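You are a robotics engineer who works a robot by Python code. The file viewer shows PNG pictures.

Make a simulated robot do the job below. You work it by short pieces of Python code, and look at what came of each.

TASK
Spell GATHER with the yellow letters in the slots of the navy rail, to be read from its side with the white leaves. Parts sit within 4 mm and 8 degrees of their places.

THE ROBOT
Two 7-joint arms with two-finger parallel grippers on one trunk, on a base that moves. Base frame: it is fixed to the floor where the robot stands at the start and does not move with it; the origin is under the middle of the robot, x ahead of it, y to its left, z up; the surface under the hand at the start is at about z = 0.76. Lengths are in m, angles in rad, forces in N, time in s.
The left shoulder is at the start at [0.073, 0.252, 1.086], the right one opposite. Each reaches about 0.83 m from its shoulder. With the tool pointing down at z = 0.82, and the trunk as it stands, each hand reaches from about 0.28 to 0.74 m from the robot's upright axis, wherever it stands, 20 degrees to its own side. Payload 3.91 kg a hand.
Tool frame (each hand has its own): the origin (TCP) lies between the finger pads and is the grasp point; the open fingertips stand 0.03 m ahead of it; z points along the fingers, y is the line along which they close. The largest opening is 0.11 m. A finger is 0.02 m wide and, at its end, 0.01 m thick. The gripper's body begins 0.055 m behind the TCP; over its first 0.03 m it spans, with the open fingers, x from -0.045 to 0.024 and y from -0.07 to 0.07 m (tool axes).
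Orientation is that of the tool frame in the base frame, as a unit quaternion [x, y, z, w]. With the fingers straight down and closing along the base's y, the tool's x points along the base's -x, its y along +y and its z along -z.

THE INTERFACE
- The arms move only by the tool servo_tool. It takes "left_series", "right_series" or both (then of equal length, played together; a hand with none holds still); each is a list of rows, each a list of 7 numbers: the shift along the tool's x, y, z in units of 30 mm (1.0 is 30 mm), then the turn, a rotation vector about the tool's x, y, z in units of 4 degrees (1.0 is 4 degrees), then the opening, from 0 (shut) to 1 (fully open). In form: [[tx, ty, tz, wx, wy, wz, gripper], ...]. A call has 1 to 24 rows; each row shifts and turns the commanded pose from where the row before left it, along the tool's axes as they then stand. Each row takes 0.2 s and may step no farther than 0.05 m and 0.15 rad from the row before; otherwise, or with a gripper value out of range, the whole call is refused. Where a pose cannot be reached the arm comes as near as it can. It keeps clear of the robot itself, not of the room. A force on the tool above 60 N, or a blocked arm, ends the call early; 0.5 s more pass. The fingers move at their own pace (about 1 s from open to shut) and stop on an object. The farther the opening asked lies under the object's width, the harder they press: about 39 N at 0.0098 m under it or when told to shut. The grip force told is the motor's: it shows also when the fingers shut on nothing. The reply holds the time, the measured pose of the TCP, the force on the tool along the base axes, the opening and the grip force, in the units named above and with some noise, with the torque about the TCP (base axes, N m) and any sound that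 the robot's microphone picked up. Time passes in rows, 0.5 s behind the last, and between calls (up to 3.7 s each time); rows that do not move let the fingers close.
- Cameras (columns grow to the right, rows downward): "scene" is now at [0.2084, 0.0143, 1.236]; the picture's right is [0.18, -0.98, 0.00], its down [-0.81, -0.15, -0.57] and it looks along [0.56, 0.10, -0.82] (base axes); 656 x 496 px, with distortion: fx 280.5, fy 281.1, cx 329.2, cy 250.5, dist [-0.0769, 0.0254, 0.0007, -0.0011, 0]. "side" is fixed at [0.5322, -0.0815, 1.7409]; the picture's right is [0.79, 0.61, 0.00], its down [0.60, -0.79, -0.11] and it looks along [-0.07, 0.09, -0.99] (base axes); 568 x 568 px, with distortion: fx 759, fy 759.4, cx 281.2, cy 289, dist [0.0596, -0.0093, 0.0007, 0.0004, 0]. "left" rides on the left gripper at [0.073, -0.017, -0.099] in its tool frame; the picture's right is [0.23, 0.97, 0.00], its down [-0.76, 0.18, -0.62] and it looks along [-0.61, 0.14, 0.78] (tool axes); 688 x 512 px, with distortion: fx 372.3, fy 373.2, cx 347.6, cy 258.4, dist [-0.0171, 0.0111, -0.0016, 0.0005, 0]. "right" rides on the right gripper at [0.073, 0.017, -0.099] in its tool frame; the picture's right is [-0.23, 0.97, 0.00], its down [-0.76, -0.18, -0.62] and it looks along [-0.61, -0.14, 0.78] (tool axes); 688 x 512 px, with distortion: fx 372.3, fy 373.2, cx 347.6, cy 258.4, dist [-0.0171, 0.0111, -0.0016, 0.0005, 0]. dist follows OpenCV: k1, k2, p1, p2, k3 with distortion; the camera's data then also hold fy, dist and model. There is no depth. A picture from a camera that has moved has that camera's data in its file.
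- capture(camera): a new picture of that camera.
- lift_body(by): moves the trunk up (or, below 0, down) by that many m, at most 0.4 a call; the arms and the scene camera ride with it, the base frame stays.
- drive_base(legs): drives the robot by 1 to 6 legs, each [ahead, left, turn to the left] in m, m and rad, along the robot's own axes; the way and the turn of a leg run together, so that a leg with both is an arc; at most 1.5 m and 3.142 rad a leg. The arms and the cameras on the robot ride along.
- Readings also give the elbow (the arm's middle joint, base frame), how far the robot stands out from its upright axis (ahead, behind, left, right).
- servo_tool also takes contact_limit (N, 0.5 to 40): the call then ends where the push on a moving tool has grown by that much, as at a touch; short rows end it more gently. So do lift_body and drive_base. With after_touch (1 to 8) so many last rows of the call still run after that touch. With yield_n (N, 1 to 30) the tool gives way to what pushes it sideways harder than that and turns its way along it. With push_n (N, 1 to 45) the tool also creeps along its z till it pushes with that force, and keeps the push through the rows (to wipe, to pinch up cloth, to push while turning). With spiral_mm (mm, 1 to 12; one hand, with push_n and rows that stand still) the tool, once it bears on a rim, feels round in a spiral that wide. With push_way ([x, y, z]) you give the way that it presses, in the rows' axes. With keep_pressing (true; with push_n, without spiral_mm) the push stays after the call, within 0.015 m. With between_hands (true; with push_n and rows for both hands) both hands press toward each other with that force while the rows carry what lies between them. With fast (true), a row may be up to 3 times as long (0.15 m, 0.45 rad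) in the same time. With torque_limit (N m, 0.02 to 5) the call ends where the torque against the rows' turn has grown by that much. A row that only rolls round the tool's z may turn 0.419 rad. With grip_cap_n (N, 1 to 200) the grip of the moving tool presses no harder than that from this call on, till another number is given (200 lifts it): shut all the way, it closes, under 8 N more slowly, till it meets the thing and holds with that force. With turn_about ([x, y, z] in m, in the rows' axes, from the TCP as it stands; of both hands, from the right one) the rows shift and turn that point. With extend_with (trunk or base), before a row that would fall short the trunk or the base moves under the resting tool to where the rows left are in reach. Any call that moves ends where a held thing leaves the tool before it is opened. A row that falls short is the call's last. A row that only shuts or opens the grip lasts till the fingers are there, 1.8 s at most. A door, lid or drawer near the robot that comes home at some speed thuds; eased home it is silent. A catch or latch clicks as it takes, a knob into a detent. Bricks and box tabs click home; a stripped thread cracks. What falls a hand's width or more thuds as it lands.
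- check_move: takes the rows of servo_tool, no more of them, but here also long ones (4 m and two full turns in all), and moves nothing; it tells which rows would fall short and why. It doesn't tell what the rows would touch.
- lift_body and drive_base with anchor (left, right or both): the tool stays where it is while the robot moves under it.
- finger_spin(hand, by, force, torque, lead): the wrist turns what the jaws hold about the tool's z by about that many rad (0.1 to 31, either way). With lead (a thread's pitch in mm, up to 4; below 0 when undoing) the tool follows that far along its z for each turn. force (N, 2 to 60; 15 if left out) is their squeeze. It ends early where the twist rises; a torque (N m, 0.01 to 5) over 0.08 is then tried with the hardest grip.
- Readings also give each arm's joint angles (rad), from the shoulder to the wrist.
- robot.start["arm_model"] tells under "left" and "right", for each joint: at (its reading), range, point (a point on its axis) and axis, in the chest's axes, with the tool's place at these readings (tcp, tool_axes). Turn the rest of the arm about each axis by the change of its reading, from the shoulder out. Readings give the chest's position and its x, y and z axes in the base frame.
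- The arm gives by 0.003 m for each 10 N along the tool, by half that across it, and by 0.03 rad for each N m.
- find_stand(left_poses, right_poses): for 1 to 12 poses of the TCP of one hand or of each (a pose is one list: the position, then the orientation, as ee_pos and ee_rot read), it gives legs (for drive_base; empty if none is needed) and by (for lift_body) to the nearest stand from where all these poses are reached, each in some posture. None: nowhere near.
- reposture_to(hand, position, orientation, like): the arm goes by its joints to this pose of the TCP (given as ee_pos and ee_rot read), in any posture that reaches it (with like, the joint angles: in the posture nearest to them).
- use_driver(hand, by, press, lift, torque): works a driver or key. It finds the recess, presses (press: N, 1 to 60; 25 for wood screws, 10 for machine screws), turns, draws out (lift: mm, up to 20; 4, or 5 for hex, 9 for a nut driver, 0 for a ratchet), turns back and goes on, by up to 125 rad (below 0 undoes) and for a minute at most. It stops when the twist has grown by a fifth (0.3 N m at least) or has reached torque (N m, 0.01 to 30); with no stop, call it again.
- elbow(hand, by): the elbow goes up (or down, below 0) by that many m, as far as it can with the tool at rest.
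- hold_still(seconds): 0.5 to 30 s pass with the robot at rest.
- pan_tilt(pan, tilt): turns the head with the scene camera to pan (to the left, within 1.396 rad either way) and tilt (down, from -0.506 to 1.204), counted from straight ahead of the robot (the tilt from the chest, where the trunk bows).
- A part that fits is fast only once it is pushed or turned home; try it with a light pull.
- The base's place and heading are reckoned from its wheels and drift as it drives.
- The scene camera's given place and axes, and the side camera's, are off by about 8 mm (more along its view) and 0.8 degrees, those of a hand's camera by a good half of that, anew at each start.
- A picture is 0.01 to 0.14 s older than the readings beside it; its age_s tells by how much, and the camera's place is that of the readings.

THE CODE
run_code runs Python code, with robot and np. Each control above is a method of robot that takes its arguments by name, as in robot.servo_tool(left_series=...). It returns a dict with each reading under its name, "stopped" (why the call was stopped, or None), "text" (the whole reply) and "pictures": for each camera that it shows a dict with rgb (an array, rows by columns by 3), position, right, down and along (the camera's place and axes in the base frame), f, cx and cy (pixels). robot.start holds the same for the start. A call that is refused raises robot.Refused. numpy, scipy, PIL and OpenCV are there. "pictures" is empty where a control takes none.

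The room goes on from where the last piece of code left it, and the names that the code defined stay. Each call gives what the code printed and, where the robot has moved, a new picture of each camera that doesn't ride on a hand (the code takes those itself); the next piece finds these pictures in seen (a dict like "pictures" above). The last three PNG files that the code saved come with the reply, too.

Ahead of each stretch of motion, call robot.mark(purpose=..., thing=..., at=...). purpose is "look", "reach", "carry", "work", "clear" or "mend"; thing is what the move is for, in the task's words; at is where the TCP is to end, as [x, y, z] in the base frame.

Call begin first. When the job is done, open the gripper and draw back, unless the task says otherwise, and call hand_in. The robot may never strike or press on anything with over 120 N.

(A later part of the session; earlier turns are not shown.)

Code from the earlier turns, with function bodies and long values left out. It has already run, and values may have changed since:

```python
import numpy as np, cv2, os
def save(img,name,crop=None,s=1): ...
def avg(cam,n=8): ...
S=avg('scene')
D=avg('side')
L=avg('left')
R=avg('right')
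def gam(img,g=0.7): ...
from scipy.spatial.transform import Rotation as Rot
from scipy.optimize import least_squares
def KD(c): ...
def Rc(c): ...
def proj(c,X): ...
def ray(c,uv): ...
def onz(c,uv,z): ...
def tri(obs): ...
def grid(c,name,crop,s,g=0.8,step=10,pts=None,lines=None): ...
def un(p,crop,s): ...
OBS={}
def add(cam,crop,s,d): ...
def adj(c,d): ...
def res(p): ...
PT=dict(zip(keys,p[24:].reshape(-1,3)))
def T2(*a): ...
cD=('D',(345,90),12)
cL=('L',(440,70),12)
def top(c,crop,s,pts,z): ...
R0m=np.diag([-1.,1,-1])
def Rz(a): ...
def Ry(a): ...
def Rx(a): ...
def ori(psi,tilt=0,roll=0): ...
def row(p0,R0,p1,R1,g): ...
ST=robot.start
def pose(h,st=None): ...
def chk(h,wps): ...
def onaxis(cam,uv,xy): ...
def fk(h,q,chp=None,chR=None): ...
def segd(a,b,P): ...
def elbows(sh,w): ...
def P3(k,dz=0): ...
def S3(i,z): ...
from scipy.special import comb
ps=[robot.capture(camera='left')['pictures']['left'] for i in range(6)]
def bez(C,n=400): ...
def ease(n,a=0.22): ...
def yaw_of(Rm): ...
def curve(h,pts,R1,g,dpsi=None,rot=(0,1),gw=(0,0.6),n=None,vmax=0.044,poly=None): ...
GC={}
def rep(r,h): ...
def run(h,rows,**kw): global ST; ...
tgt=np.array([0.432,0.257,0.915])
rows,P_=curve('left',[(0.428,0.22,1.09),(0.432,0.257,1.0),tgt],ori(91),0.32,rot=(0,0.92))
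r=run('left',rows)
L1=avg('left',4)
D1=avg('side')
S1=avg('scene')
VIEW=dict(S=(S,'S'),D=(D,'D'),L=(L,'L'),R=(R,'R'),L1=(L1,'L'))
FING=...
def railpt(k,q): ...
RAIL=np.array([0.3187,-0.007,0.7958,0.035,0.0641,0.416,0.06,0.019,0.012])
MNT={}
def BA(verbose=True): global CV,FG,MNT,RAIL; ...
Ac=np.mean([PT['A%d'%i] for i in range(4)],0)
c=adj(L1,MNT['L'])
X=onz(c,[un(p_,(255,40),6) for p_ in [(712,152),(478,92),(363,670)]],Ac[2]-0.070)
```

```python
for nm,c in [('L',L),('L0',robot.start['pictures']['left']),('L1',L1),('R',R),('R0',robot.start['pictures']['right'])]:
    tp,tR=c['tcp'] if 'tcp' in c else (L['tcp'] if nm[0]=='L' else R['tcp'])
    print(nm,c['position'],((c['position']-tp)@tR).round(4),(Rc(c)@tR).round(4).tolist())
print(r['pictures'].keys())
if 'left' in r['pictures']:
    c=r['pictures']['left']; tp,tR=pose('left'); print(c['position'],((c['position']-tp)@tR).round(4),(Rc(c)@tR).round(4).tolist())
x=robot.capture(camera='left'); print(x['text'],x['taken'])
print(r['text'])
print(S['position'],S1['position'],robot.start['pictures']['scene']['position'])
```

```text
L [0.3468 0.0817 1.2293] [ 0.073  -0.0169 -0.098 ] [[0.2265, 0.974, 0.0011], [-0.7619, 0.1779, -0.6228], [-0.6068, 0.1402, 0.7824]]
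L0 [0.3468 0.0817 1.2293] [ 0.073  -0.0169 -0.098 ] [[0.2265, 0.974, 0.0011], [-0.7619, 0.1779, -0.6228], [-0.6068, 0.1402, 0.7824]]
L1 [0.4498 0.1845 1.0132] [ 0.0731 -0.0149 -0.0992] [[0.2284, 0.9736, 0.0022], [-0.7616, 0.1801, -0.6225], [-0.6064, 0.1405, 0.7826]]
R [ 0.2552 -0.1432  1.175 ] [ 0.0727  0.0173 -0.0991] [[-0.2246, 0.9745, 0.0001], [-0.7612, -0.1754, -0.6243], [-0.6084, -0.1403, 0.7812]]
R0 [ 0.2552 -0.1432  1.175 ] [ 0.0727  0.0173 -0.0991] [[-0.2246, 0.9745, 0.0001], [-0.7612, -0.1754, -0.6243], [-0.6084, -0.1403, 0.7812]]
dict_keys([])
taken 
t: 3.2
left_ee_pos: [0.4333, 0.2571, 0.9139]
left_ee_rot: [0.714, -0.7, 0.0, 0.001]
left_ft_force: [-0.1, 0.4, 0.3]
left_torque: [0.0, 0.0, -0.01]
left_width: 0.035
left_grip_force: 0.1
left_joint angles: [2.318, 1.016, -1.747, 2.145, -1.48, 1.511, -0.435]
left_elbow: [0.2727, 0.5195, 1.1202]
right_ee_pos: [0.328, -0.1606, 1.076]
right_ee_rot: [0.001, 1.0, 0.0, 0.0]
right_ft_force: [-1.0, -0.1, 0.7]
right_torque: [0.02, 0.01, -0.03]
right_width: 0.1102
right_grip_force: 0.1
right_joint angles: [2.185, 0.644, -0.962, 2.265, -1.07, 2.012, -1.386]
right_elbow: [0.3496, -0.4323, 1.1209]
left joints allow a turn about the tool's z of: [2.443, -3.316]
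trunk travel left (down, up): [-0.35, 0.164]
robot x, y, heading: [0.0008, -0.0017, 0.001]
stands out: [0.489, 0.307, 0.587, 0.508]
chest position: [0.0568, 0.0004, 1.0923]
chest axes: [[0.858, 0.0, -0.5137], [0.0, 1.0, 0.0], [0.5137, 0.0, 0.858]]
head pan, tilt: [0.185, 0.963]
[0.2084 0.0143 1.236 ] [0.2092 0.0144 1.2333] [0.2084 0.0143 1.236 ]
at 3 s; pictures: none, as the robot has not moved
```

```python
def nominal(h):
    s=1 if h=='left' else -1
    rt=np.array([s*0.2265,0.974,0]);rt/=np.linalg.norm(rt); al=np.array([-0.608,s*0.1414,0.7813]);al-=rt*(al@rt);al/=np.linalg.norm(al)
    return np.array([0.073,-s*0.017,-0.099]),np.array([rt,np.cross(al,rt),al])
def tcp_of(c,h):
    t,M=nominal(h); Rt=Rc(c).T@M; return c['position']-Rt@t,Rt
def pose(h,st=None):
    if st is not None: return np.array(st[h+'_ee_pos'],float),Rot.from_quat(st[h+'_ee_rot']).as_matrix()
    return tcp_of(robot.capture(camera=h)['pictures'][h],h)
def shot(h,n=4):
    c=avg(h,n); c['tcp']=tcp_of(c,h); return c
for c,h in [(L,'left'),(L1,'left'),(R,'right')]:
    c['tcp']=tcp_of(c,h); print(c['tcp'][0].round(4),yaw_of(c['tcp'][1]).round(2),c['tcp'][1][:,2].round(4))
BA()
for k in ['A0','A1','A2','A3','Ha','Hb','tNL','tbNL','lNL']: print(k,PT[k].round(4))
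Ac=np.mean([PT['A%d'%i] for i in range(4)],0); print(Ac)
c=adj(L1,MNT['L']); X=onz(c,[OBS['A%d'%i]['L1'] for i in range(4)],Ac[2]); print(X.round(4),X.mean(0))
X=onz(c,[un(p_,(255,40),6) for p_ in [(712,152),(478,92),(363,670)]],Ac[2]-0.070); print(X.round(4),(X[0]+X[2])/2,np.degrees(np.arctan2(X[1,0]-X[2,0],X[2,1]-X[1,1])))
```

```text
[0.4197 0.0986 1.1302] -0.0 [-0.0015 -0.0015 -1.    ]
[0.4313 0.2568 0.914 ] 91.25 [ 0.0013 -0.003  -1.    ]
[ 0.3282 -0.1602  1.076 ] -0.0 [ 1.e-04 -1.e-04 -1.e+00]
S rms 0.21 {}
D rms 0.20 {}
L rms 0.22 {}
R rms 0.27 {}
L1 rms 0.24 {}
f L1 [-0.   0.2] f L1 [-0.1  0.5] f L1 [-0.1 -0.8] f L [-0.2  1.2] f L [-0.1 -0.6] f L [ 1.1 -0.9] f L [-0.8  0. ] f R [-0.1 -0.5] f R [-0.3  1.2] f R [ 0.5 -0.3] f R [-0.3 -0.2] 
S [ 0.0097  0.0026 -0.0087  0.0024  0.0041 -0.0011]
D [ 0.0007 -0.0029  0.0012  0.0075 -0.0005  0.0001]
L [ 0.0013 -0.0026  0.0103  0.0023 -0.0119 -0.0056]
R [ 0.0009  0.0047  0.012  -0.0011 -0.0008 -0.0012]
rail [ 0.3243 -0.009   0.7903  0.0363  0.0641  0.4139  0.0599  0.023   0.0128] yaw 2.077332679555892 fing [0.0095 0.0298 0.001 ]
{'S': [0.0, 0.0, -0.0, 0.0, 0.0001, -0.0], 'D': [0.0, -0.0, 0.0, 0.0001, -0.0, 0.0], 'L': [0.0, 0.0002, -0.0, -0.0003, -0.0003, 0.0002], 'R': [0.0001, 0.0, -0.0, 0.0, 0.0001, -0.0002], 'L1': [0.0001, -0.0002, 0.0001, 0.0003, -0.0001, -0.0002]}
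A0 [0.4302 0.2462 0.8528]
A1 [0.4438 0.2466 0.8528]
A2 [0.4437 0.2628 0.8528]
A3 [0.4298 0.2625 0.8528]
Ha [0.6587 0.1007 0.8502]
Hb [0.6798 0.1332 0.8502]
tNL [0.5682 0.1844 0.8439]
tbNL [0.5672 0.1841 0.761 ]
lNL [0.4484 0.1806 0.7837]
[0.43687998 0.25453906 0.85279469]
[[0.4301 0.2465 0.8528]
 [0.4439 0.2468 0.8528]
 [0.4439 0.2629 0.8528]
 [0.4298 0.2628 0.8528]] [0.43691533 0.25473881 0.85279469]
[[0.4266 0.2268 0.7828]
 [0.448  0.2273 0.7828]
 [0.4476 0.2818 0.7828]] [0.43709898 0.25433602 0.78279469] 0.39797966569949655
at 3 s; pictures: none, as the robot has not moved
```

```python
def grasp(h,tgt,R1,lead=0.03):
    p0,_=pose(h); tgt=np.array(tgt,float); ax=R1[:,2]; d=(tgt-p0)@ax
    rows,_=curve(h,[tgt-ax*d*0.75,tgt-ax*d*0.6,tgt-ax*d*0.4,tgt],R1,GC[h],rot=(0,0.5),vmax=0.018)
    return rows
tA=np.array([0.4369,0.2546,0.845])
rows=grasp('left',tA,ori(90.6)); print(len(rows))
rows+=[[0]*6+[GC['left']],[0]*6+[0.16],[0]*6+[0.0]]
robot.mark(purpose='reach',thing='letter A',at=tA.tolist())
r=run('left',rows)
L2=shot('left'); print(L2['tcp'][0],yaw_of(L2['tcp'][1])); grid(L2,'a.png',(170,0,520,400),3.5)
```

```text
5
left t 5.6 stopped None p [0.4389 0.2536 0.8437] yaw 90.32 z [-0.      0.0028 -1.    ] F [-0.1, 0.1, 0.4] T [0.0, 0.03, 0.03] w 0.0136 gf 39.0 elb [0.2832, 0.5128, 1.0921] q [2.173, 0.981, -1.82, 2.101, -1.639, 1.388, -0.442] chest [0.0551, 0.0, 1.0991]
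{'left_mean force': [-0.31, -0.37, -0.28], 'right_mean force': [-0.03, 0.0, 0.24], "left joints allow a turn about the tool's z of": [2.443, -3.316]}
[0.43812648 0.25356992 0.84468156] 90.2362483306122
at 6 s; pictures: scene, side, a.png
```

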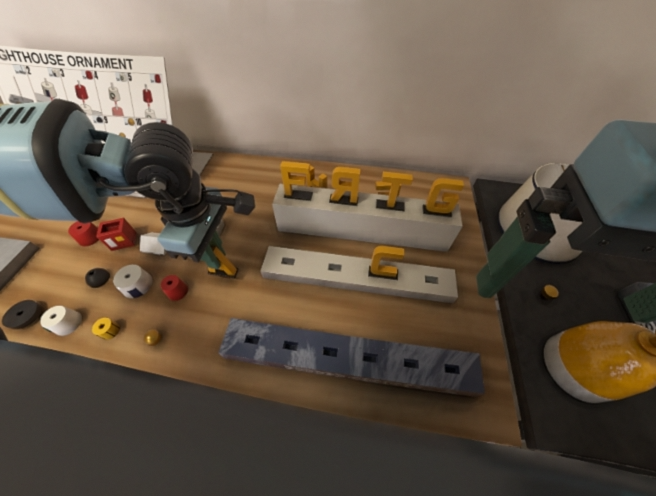

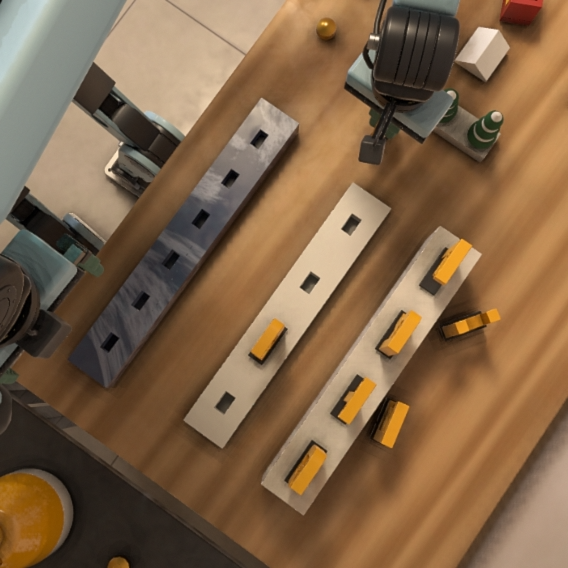

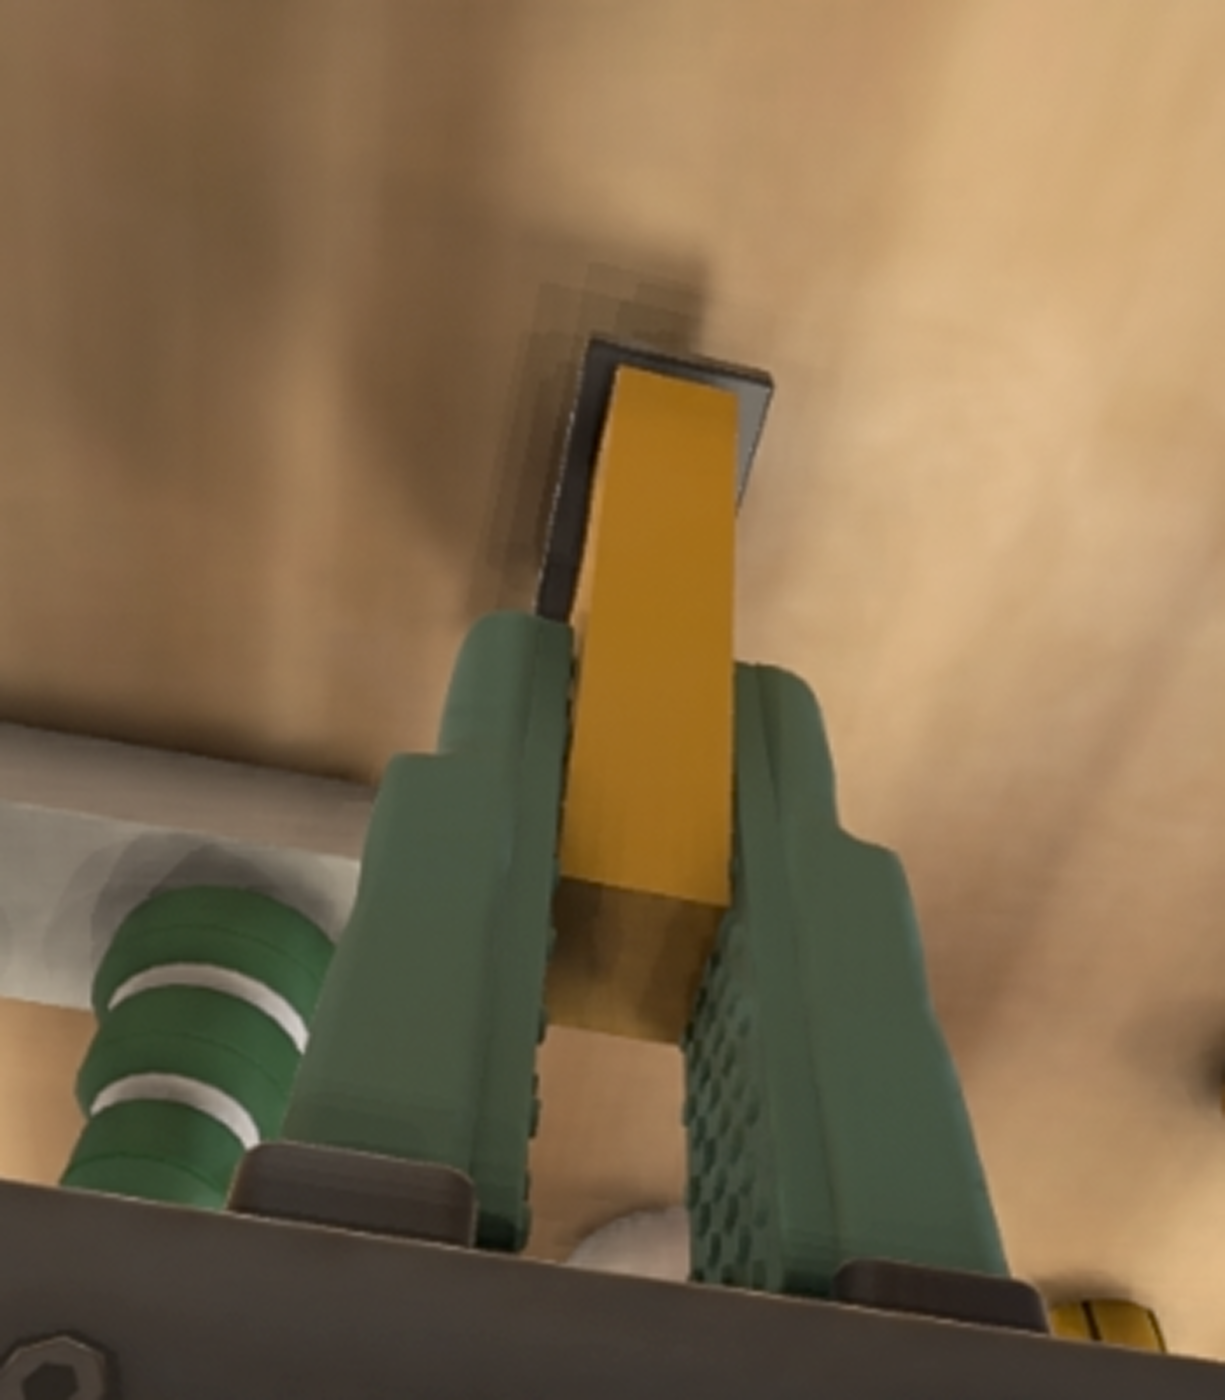

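```python
s2=railpt('r2',RAIL); ry=np.degrees(RAIL[3]); print(s2)
p0,_=pose('left'); tgt=s2+[0,0,0.0837+0.010]
rows,P_=curve('left',[p0+[0,0,0.07],p0+[-0.01,-0.01,0.09],tgt+[0.0,0.0,0.05],tgt+[0,0,0.03],tgt],ori(90+ry),0.0,vmax=0.032)
print(len(rows),P_.round(3),robot.check_move(left_series=rows)['text'])
robot.mark(purpose='carry',thing='letter A to slot 2 of the navy rail',at=(s2+[0,0,0.065]).tolist())
r=run('left',rows)
L3=shot('left'); print(tgt,L3['tcp'][0],yaw_of(L3['tcp'][1]),L3['tcp'][1][:,2]); grid(L3,'a.png',(0,0,688,400),2.2)
S3=avg('scene'); grid(S3,'b.png',(200,240,400,400),6)
```

```text
[0.32082126 0.08709996 0.79029412]
11 [[0.438 0.253 0.855]
 [0.436 0.251 0.877]
 [0.427 0.238 0.901]
 [0.411 0.217 0.914]
 [0.395 0.194 0.921]
 [0.378 0.17  0.924]
 [0.361 0.145 0.923]
 [0.344 0.121 0.92 ]
 [0.329 0.098 0.911]
 [0.321 0.088 0.894]
 [0.321 0.087 0.884]] every row is in reach
left t 8.2 stopped None p [0.3222 0.0866 0.8855] yaw 92.27 z [-1.0e-04  2.8e-03 -1.0e+00] F [0.7, -0.1, -1.5] T [0.01, 0.02, 0.01] w 0.0136 gf 39.2 elb [0.3768, 0.3861, 1.122] q [2.236, 0.503, -1.745, 2.361, -1.567, 1.414, 0.316] chest [0.0566, 0.0008, 1.0983]
{"left joints allow a turn about the tool's z of": [3.316, -2.618]}
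[0.32082126 0.08709996 0.88399412] [0.32160048 0.08576537 0.8833486 ] 92.37094458451834 [ 5.92403754e-05 -6.95468255e-04 -9.99999756e-01]
at 8 s; pictures: scene, side, a.png, b.png
```

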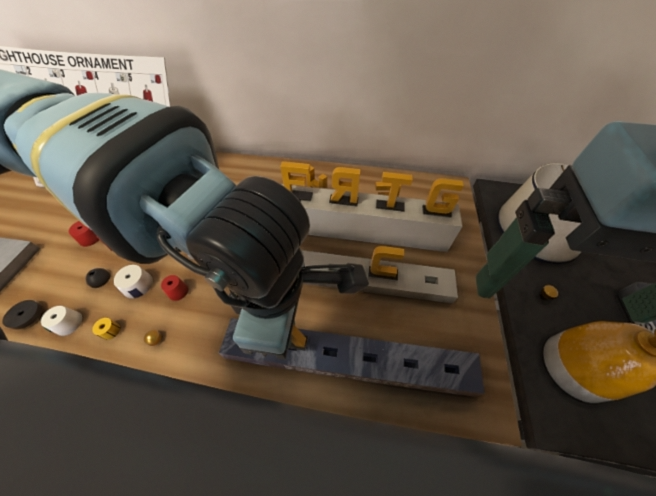

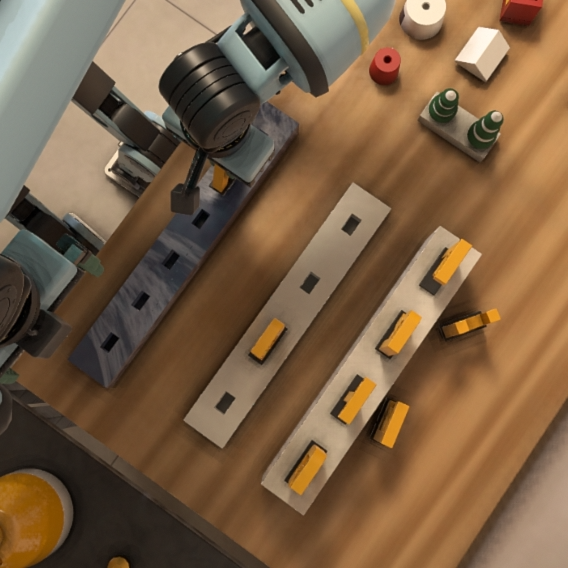

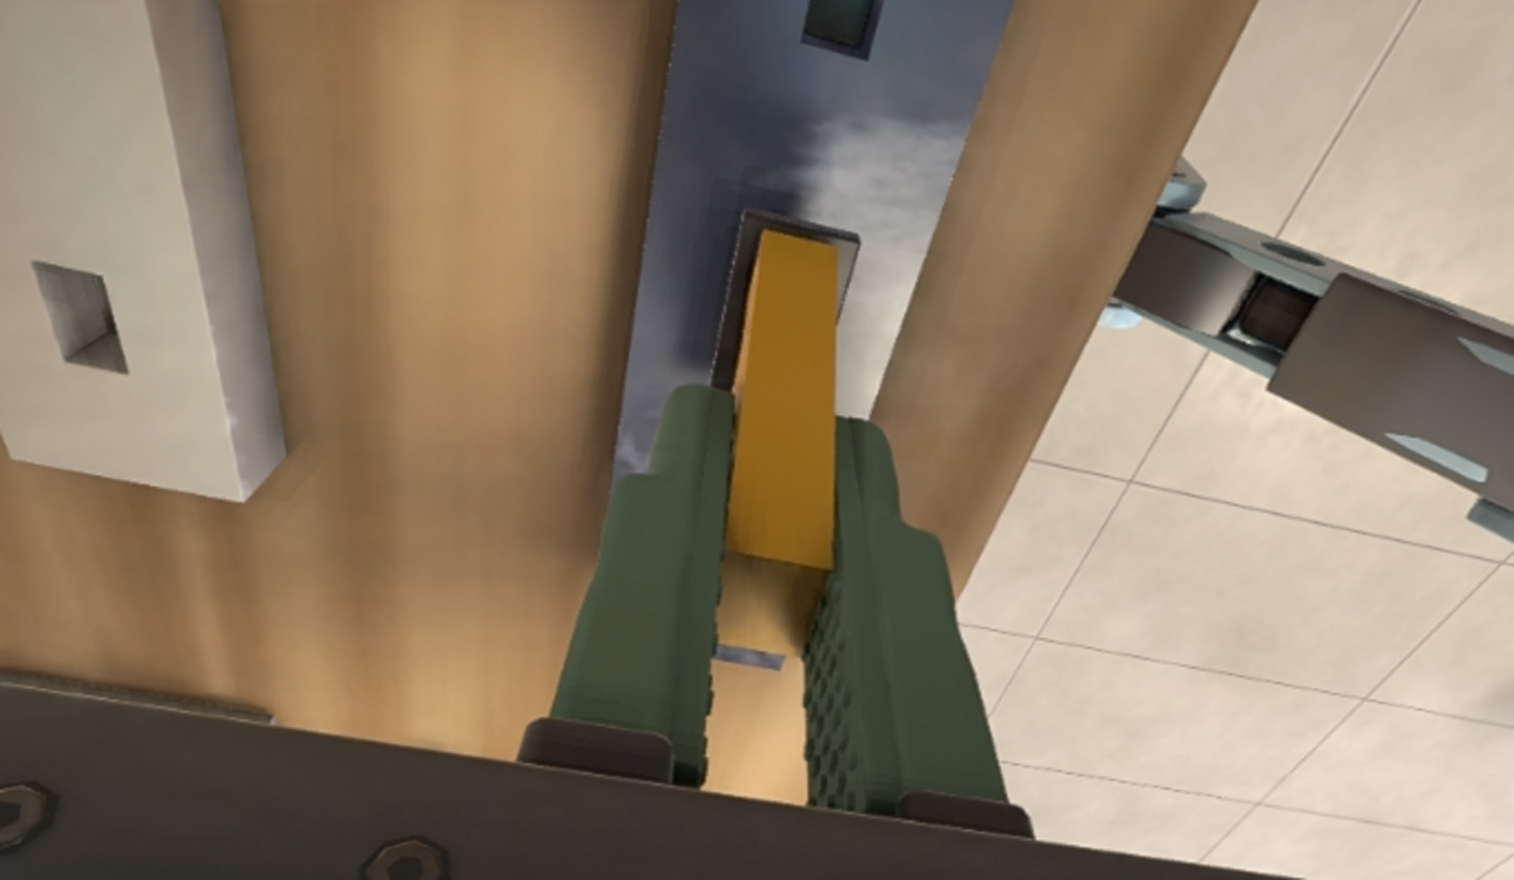

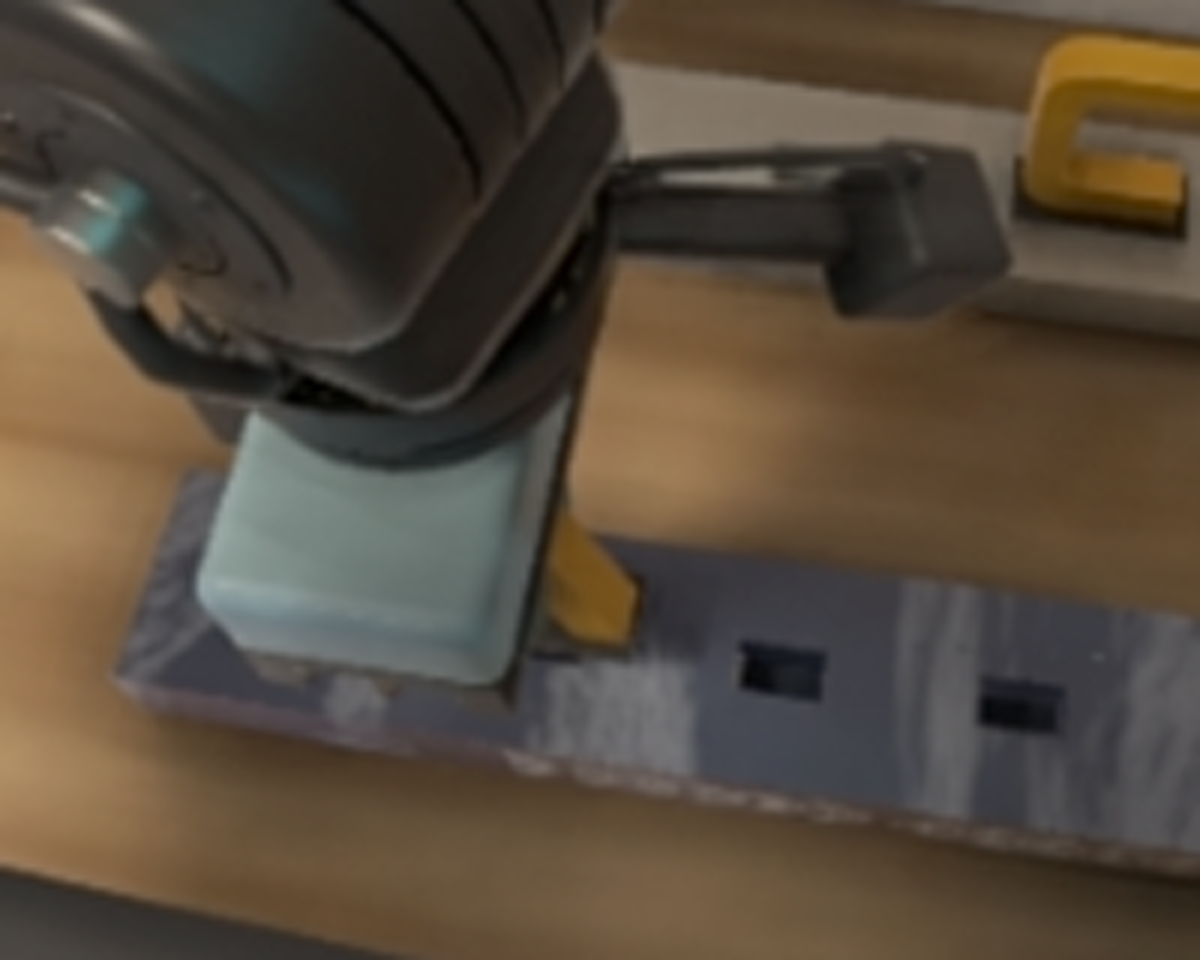

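```python
VIEW['L3']=(L3,'L')
def diagc(a,b,c,d):
    a,b,c,d=map(lambda x:np.r_[x,1.],(a,b,c,d)); x=np.cross(np.cross(a,c),np.cross(b,d)); return x[:2]/x[2]
add('L3',(0,0),2.2,dict(r3FL=(801,40),r3NL=(867,60),rNL=(781,670),lNL=(243,501),lFL=(10,458),ls1=diagc((31,260),(103,275),(129,374),(64,360))))
BA()
def raillines(c,q=None):
    q=RAIL if q is None else q; Ls=[]
    def seg(a,b,n=12):
        X=np.linspace(a,b,n); ok=((X-c['position'])@c['along'])/np.linalg.norm(X-c['position'],axis=1)>0.55; U=proj(c,X)
        for i in range(n-1):
            if ok[i] and ok[i+1]: Ls.append((U[i],U[i+1]))
    for pre in ['r']+['r%d'%i for i in range(1,7)]:
        P=[railpt(pre+s,q) for s in ['NL','FL','FR','NR']]
        for i in range(4): seg(P[i],P[(i+1)%4],30 if pre=='r' else 2)
    return Ls
grid(L3,'a.png',(270,0,470,200),7,0.6,lines=raillines(CV['L3']))
grid(L2,'b.png',(300,80,420,200),10,0.6)
```

```text
S rms 0.21 {}
D rms 0.20 {}
L rms 0.22 {}
R rms 0.27 {}
L1 rms 0.24 {}
L3 rms 0.23 {}
f L1 [0.4 0.2] f L1 [-0.3  0.4] f L1 [-0.4 -0.8] f L [-0.3  0.9] f L [-0.2 -0.8] f L [ 1.3 -0.7] f L [-0.7  0.1] f R [ 0.1 -0.3] f R [-0.2  1.3] f R [ 0.4 -0.5] f R [-0.4 -0.4] 
S [ 0.0101  0.0029 -0.0083  0.0034  0.0035 -0.0022]
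D [ 0.0005 -0.003   0.0015  0.0069  0.0001 -0.0013]
L [ 0.0012 -0.0027  0.0109  0.0021 -0.0111 -0.0064]
R [ 0.0008  0.0044  0.0125 -0.0025  0.     -0.0022]
rail [ 0.3249 -0.0092  0.7897  0.0376  0.0641  0.414   0.0599  0.0229  0.0129] yaw 2.152576924975466 fing [0.0095 0.0298 0.0008]
{'S': [0.0, 0.0, -0.0, 0.0001, 0.0001, -0.0], 'D': [0.0, -0.0, 0.0, 0.0001, 0.0, -0.0], 'L': [-0.0, 0.0002, -0.0001, -0.0004, -0.0005, -0.0002], 'R': [0.0, 0.0001, 0.0, -0.0001, 0.0001, -0.0004], 'L1': [-0.0, -0.0004, -0.0, 0.0008, -0.0001, -0.0006], 'L3': [0.0001, 0.0003, 0.0003, -0.0005, 0.0003, 0.0006]}
at 8 s; pictures: a.png, b.png
```

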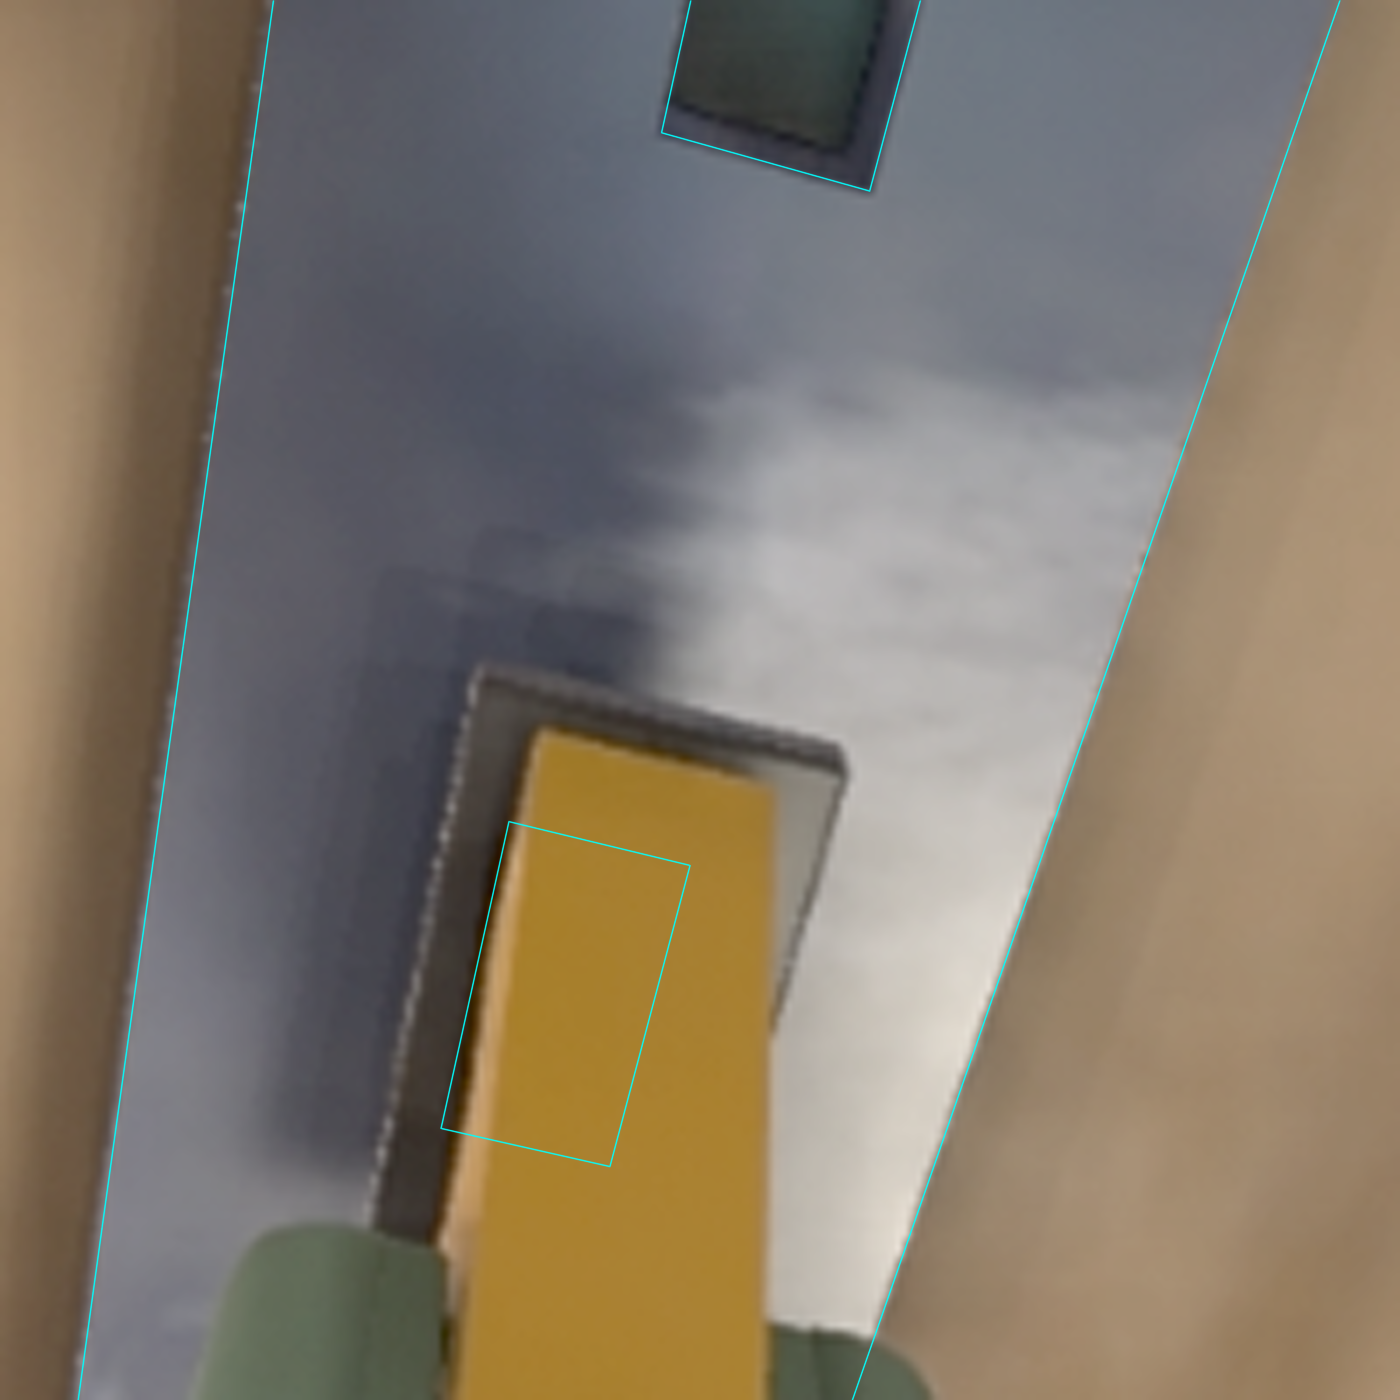

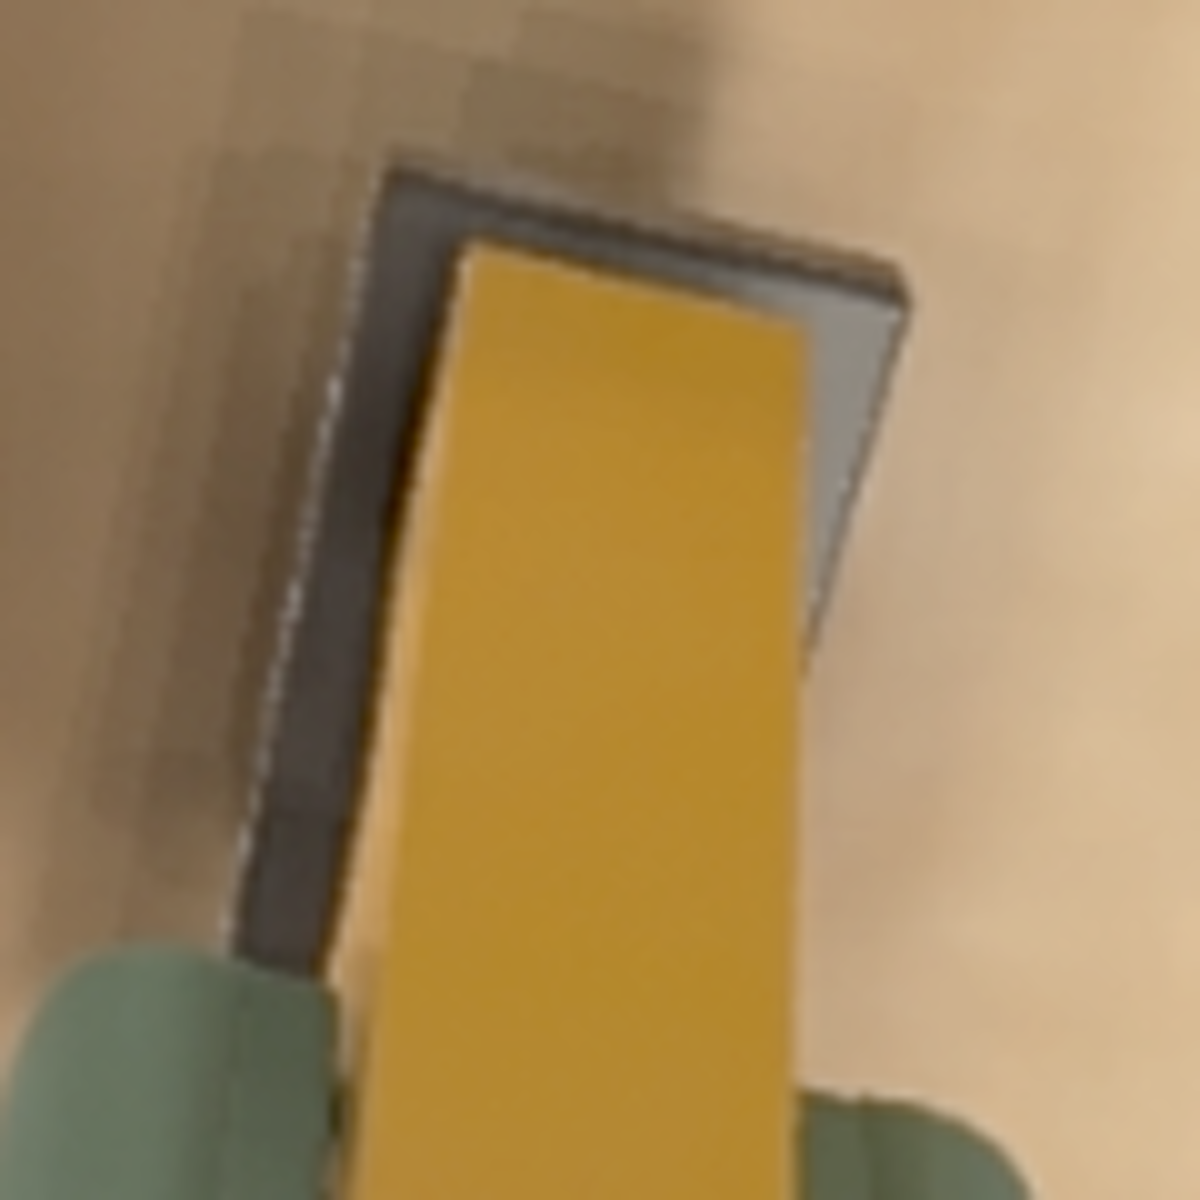

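```python
def T3(*a):
    X,e=tri([(CV[c],un(p,crop,s)) for c,crop,s,p in a]); print(X.round(4),[q.tolist() for q in e]); return X
c1=('L1',(255,40),6)
a=T3(cD+((183,672),),cL+((290,200),),c1+((712,152),)); b=T3(cD+((343,785),),cL+((198,425),),c1+((476,92),)); d=T3(cD+((652,385),),c1+((363,670),))
print(np.linalg.norm(a-b),np.linalg.norm(d-b))
a=T3(cD+((228,668),),cL+((308,250),),c1+((665,160),)); b=T3(cD+((333,742),),cL+((238,402),),c1+((513,120),)); print(np.linalg.norm(a-b))
def toolcam(c,h):
    c2=adj(c,MNT['L' if h=='left' else 'R']); tp,tR=c['tcp']; c3=dict(c2)
    c3['position']=(c2['position']-tp)@tR
    for k in ['right','down','along']: c3[k]=c2[k]@tR
    return c3
tc=toolcam(L3,'left')
for z in [0.060,0.062,0.064]:
    X=onz(tc,[un(p_,(270,0),7) for p_ in [(472,684),(850,774),(535,727),(776,785),(368,1220),(772,1040)]],z); print(z,X[:,:2].round(4).tolist())
for z in [-0.009,-0.008,-0.007]:
    X=onz(tc,[un(p_,(170,0),3.5) for p_ in [(563,876),(729,907),(548,1024),(690,1047)]],z); print(z,X[:,:2].round(4).tolist())
```

```text
[0.4269 0.2262 0.7802] [[0.4, -0.2], [0.4, -0.3], [0.0, -1.6]]
[0.4482 0.2274 0.7767] [[0.4, 0.1], [0.6, -0.1], [0.7, -1.5]]
[0.4478 0.2824 0.7799] [[0.0, -0.2], [-0.1, -0.4]]
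0.02160751000992523 0.05509075487005127
[0.4306 0.2284 0.7823] [[0.1, -0.0], [-0.2, 0.0], [0.2, 0.3]]
[0.4445 0.2285 0.7816] [[-0.0, 0.3], [0.4, 0.1], [0.3, -0.3]]
0.013989452025363447
0.06 [[0.0281, -0.0115], [0.0283, 0.0099], [0.0267, -0.0077], [0.0267, 0.006], [-0.0042, -0.0112], [0.0126, 0.0099]]
0.062 [[0.0276, -0.0115], [0.0277, 0.0102], [0.0261, -0.0076], [0.0262, 0.0063], [-0.0052, -0.0112], [0.0119, 0.0102]]
0.064 [[0.027, -0.0114], [0.0272, 0.0105], [0.0256, -0.0075], [0.0256, 0.0066], [-0.0061, -0.0111], [0.0111, 0.0105]]
-0.009 [[0.0084, -0.0066], [0.0084, 0.0066], [-0.0073, -0.0048], [-0.0071, 0.0075]]
-0.008 [[0.0076, -0.0065], [0.0077, 0.0069], [-0.0082, -0.0047], [-0.008, 0.0078]]
-0.007 [[0.0069, -0.0064], [0.0069, 0.0071], [-0.0092, -0.0045], [-0.009, 0.0081]]
at 8 s; pictures: none, as the robot has not moved
```

```python
def tool_in_world(cw,c,h):
    tc=toolcam(c,h); Rw=Rc(cw).T@Rc(tc); return cw['position']-Rw@tc['position'],Rw
def insert_rows(h,cw,c,peg,slot,depth,dyaw=0):
    tp,tR=tool_in_world(cw,c,h); pw=tp+tR@np.array(peg); s=railpt('r%d'%slot,RAIL); e=s-pw
    print('peg',pw.round(4),'slot',s.round(4),'err',e.round(4),'yaw',round(yaw_of(tR),2),'z',tR[:,2].round(4))
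    gap=-e[2]; rows=[]; steps=[np.array([e[0]*.6,e[1]*.6,-0.002]),np.array([e[0]*.4,e[1]*.4,-0.003])]
    left=gap+depth-0.005; n=int(np.ceil(left/0.004)); steps+=[np.array([0,0,-left/n])]*n
    for i,d in enumerate(steps): rows.append(list(tR.T@d/0.03)+list(tR.T@[0,0,dyaw/2/4] if i<2 else [0,0,0])+[GC[h]])
    return rows
rows=insert_rows('left',CV['L3'],L3,(-0.0001,-0.0008,0.0837),2,0.022,dyaw=-0.2)
r=run('left',rows,contact_limit=8)
L4=shot('left'); print(L4['tcp'][0],yaw_of(L4['tcp'][1])); grid(L4,'a.png',(230,0,500,300),4.5,0.6,lines=raillines(adj(L4,MNT['L'])))
```

```text
peg [0.3221 0.0862 0.7997] slot [0.3213 0.0868 0.7897] err [-0.0008  0.0006 -0.01  ] yaw 92.36 z [-6.e-04 -3.e-04 -1.e+00]
left t 10.6 stopped stopped in row 9 (left hand): the force on the tool changed by as much as was asked; the commanded pose now lies on the row's line, as far along as the tool got p [0.321  0.0879 0.8622] yaw 92.11 z [ 0.0029 -0.0028 -1.    ] F [1.2, -1.3, 1.5] T [-0.01, -0.03, -0.03] w 0.0136 gf 38.8 elb [0.3775, 0.3853, 1.1093] q [2.19, 0.499, -1.798, 2.361, -1.653, 1.386, 0.328] chest [0.0553, -0.0009, 1.1]
{"left joints allow a turn about the tool's z of": [3.316, -2.618], 'stopped in row 9 (left hand)': "the force on the tool changed by as much as was asked; the commanded pose now lies on the row's line, as far along as the tool got"}
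[0.31989084 0.08748683 0.86090155] 92.20893527157634
at 11 s; pictures: scene, side, a.png
```

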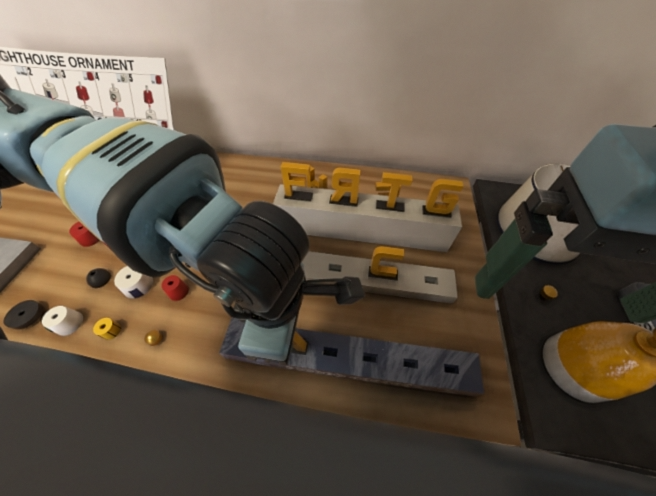

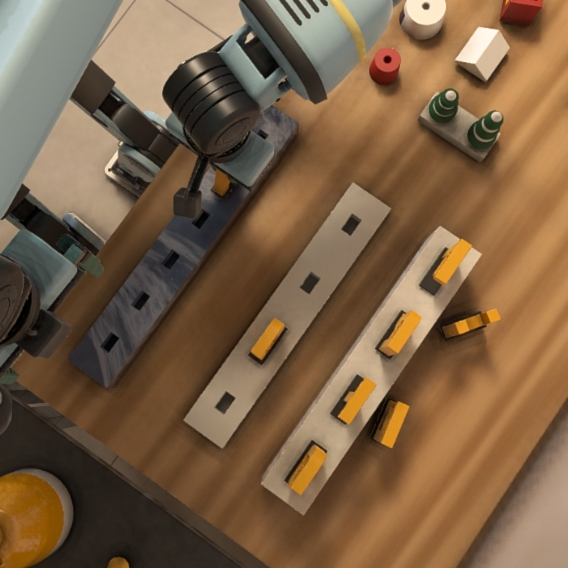

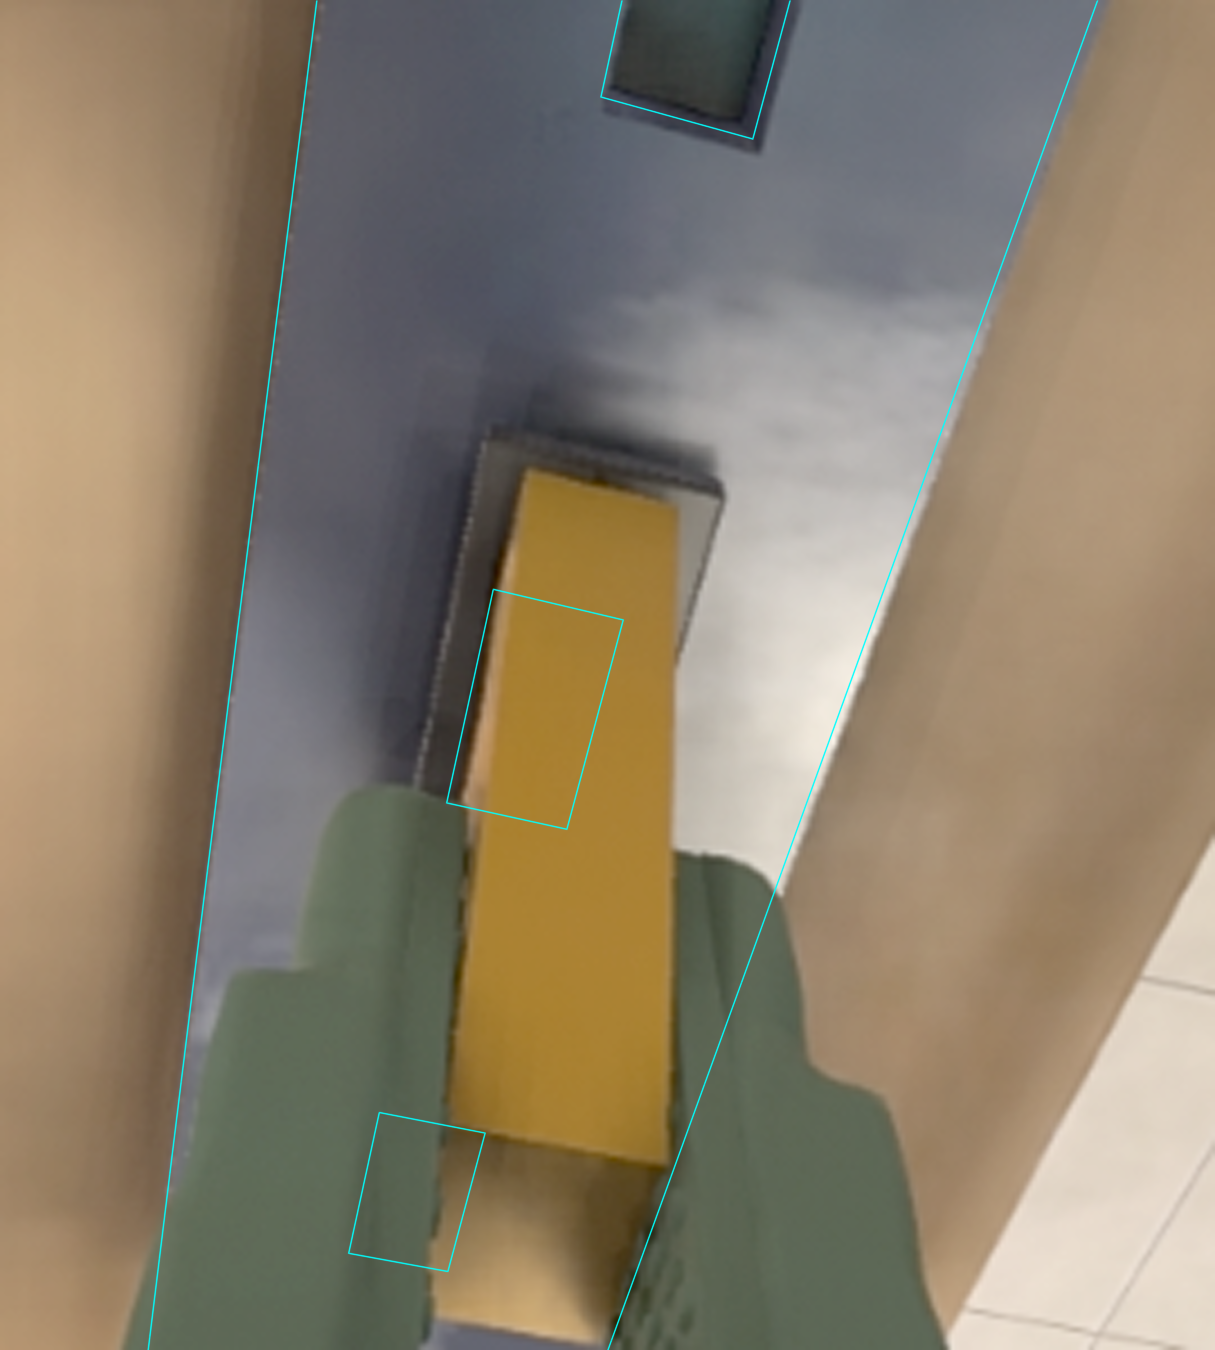

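```python
def shift_of(a,b,crop):
    f=lambda c:cv2.cvtColor(c['rgb'],cv2.COLOR_RGB2GRAY)[crop[1]:crop[3],crop[0]:crop[2]].astype(np.float32)
    w=np.eye(2,3,dtype=np.float32); cc,w=cv2.findTransformECC(f(a),f(b),w,cv2.MOTION_TRANSLATION,(3,100,1e-6),None,1); return w[:,2].round(2),round(cc,3)
D4=avg('side')
print(shift_of(D1,D4,(95,280,160,395)),shift_of(D1,D4,(180,380,260,455)))
tc=toolcam(L4,'left')
X=onz(tc,[un(p_,(230,0),4.5) for p_ in [(484,441),(727,497),(524,468),(680,507)]],0.0627); print(X.round(4))
for z in [0.066,0.069,0.072,0.075]:
    X=onz(tc,[un(p_,(230,0),4.5) for p_ in [(601,109),(762,154),(316,5),(196,970),(1106,5),(783,890)]],z); print(z,X[:,:2].round(4).tolist(),(X[4,1]-X[2,1]).round(4),(X[5,1]-X[3,1]).round(4))
print(r['text'])
S4=avg('scene'); grid(S4,'b.png',(260,310,350,380),12,0.6)
```

```text
(array([-0.01, -0.  ], dtype=float32), 0.997) (array([-0.02,  0.04], dtype=float32), 0.988)
[[ 0.0273 -0.0114  0.0627]
 [ 0.0276  0.0104  0.0627]
 [ 0.0259 -0.0075  0.0627]
 [ 0.0258  0.0066  0.0627]]
0.066 [[0.0528, -0.0075], [0.0528, 0.0058], [0.0545, -0.0304], [-0.0341, -0.0304], [0.068, 0.0283], [-0.01, 0.0283]] 0.0587 0.0587
0.069 [[0.0525, -0.0074], [0.0525, 0.0062], [0.0542, -0.0307], [-0.0361, -0.0307], [0.068, 0.0291], [-0.0116, 0.0292]] 0.0598 0.0599
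0.072 [[0.0522, -0.0072], [0.0522, 0.0066], [0.0539, -0.031], [-0.0381, -0.031], [0.068, 0.0299], [-0.0131, 0.03]] 0.061 0.061
0.075 [[0.0519, -0.0071], [0.0518, 0.007], [0.0536, -0.0313], [-0.04, -0.0313], [0.068, 0.0308], [-0.0146, 0.0308]] 0.0621 0.0621
t: 10.6
left_ee_pos: [0.321, 0.0879, 0.8622]
left_ee_rot: [0.72, -0.694, 0.002, 0.0]
left_ft_force: [1.2, -1.3, 1.5]
left_torque: [-0.01, -0.03, -0.03]
left_width: 0.0136
left_grip_force: 38.8
left_joint angles: [2.19, 0.499, -1.798, 2.361, -1.653, 1.386, 0.328]
left_elbow: [0.3775, 0.3853, 1.1093]
right_ee_pos: [0.3279, -0.1607, 1.0759]
right_ee_rot: [0.001, 1.0, 0.0, 0.0]
right_ft_force: [0.4, -0.4, -0.4]
right_torque: [-0.01, 0.0, 0.01]
right_width: 0.1102
right_grip_force: 0.0
right_joint angles: [2.162, 0.649, -0.969, 2.276, -1.087, 2.007, -1.389]
right_elbow: [0.3527, -0.434, 1.1228]
left joints allow a turn about the tool's z of: [3.316, -2.618]
trunk travel left (down, up): [-0.354, 0.16]
robot x, y, heading: [0.0008, -0.0017, 0.001]
stands out: [0.439, 0.305, 0.453, 0.51]
chest position: [0.0553, -0.0009, 1.1]
chest axes: [[0.8618, 0.0001, -0.5072], [0.0, 1.0, 0.0001], [0.5072, 0.0, 0.8618]]
head pan, tilt: [0.185, 0.963]
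stopped in row 9 (left hand): the force on the tool changed by as much as was asked; the commanded pose now lies on the row's line, as far along as the tool got
at 11 s; pictures: b.png
```

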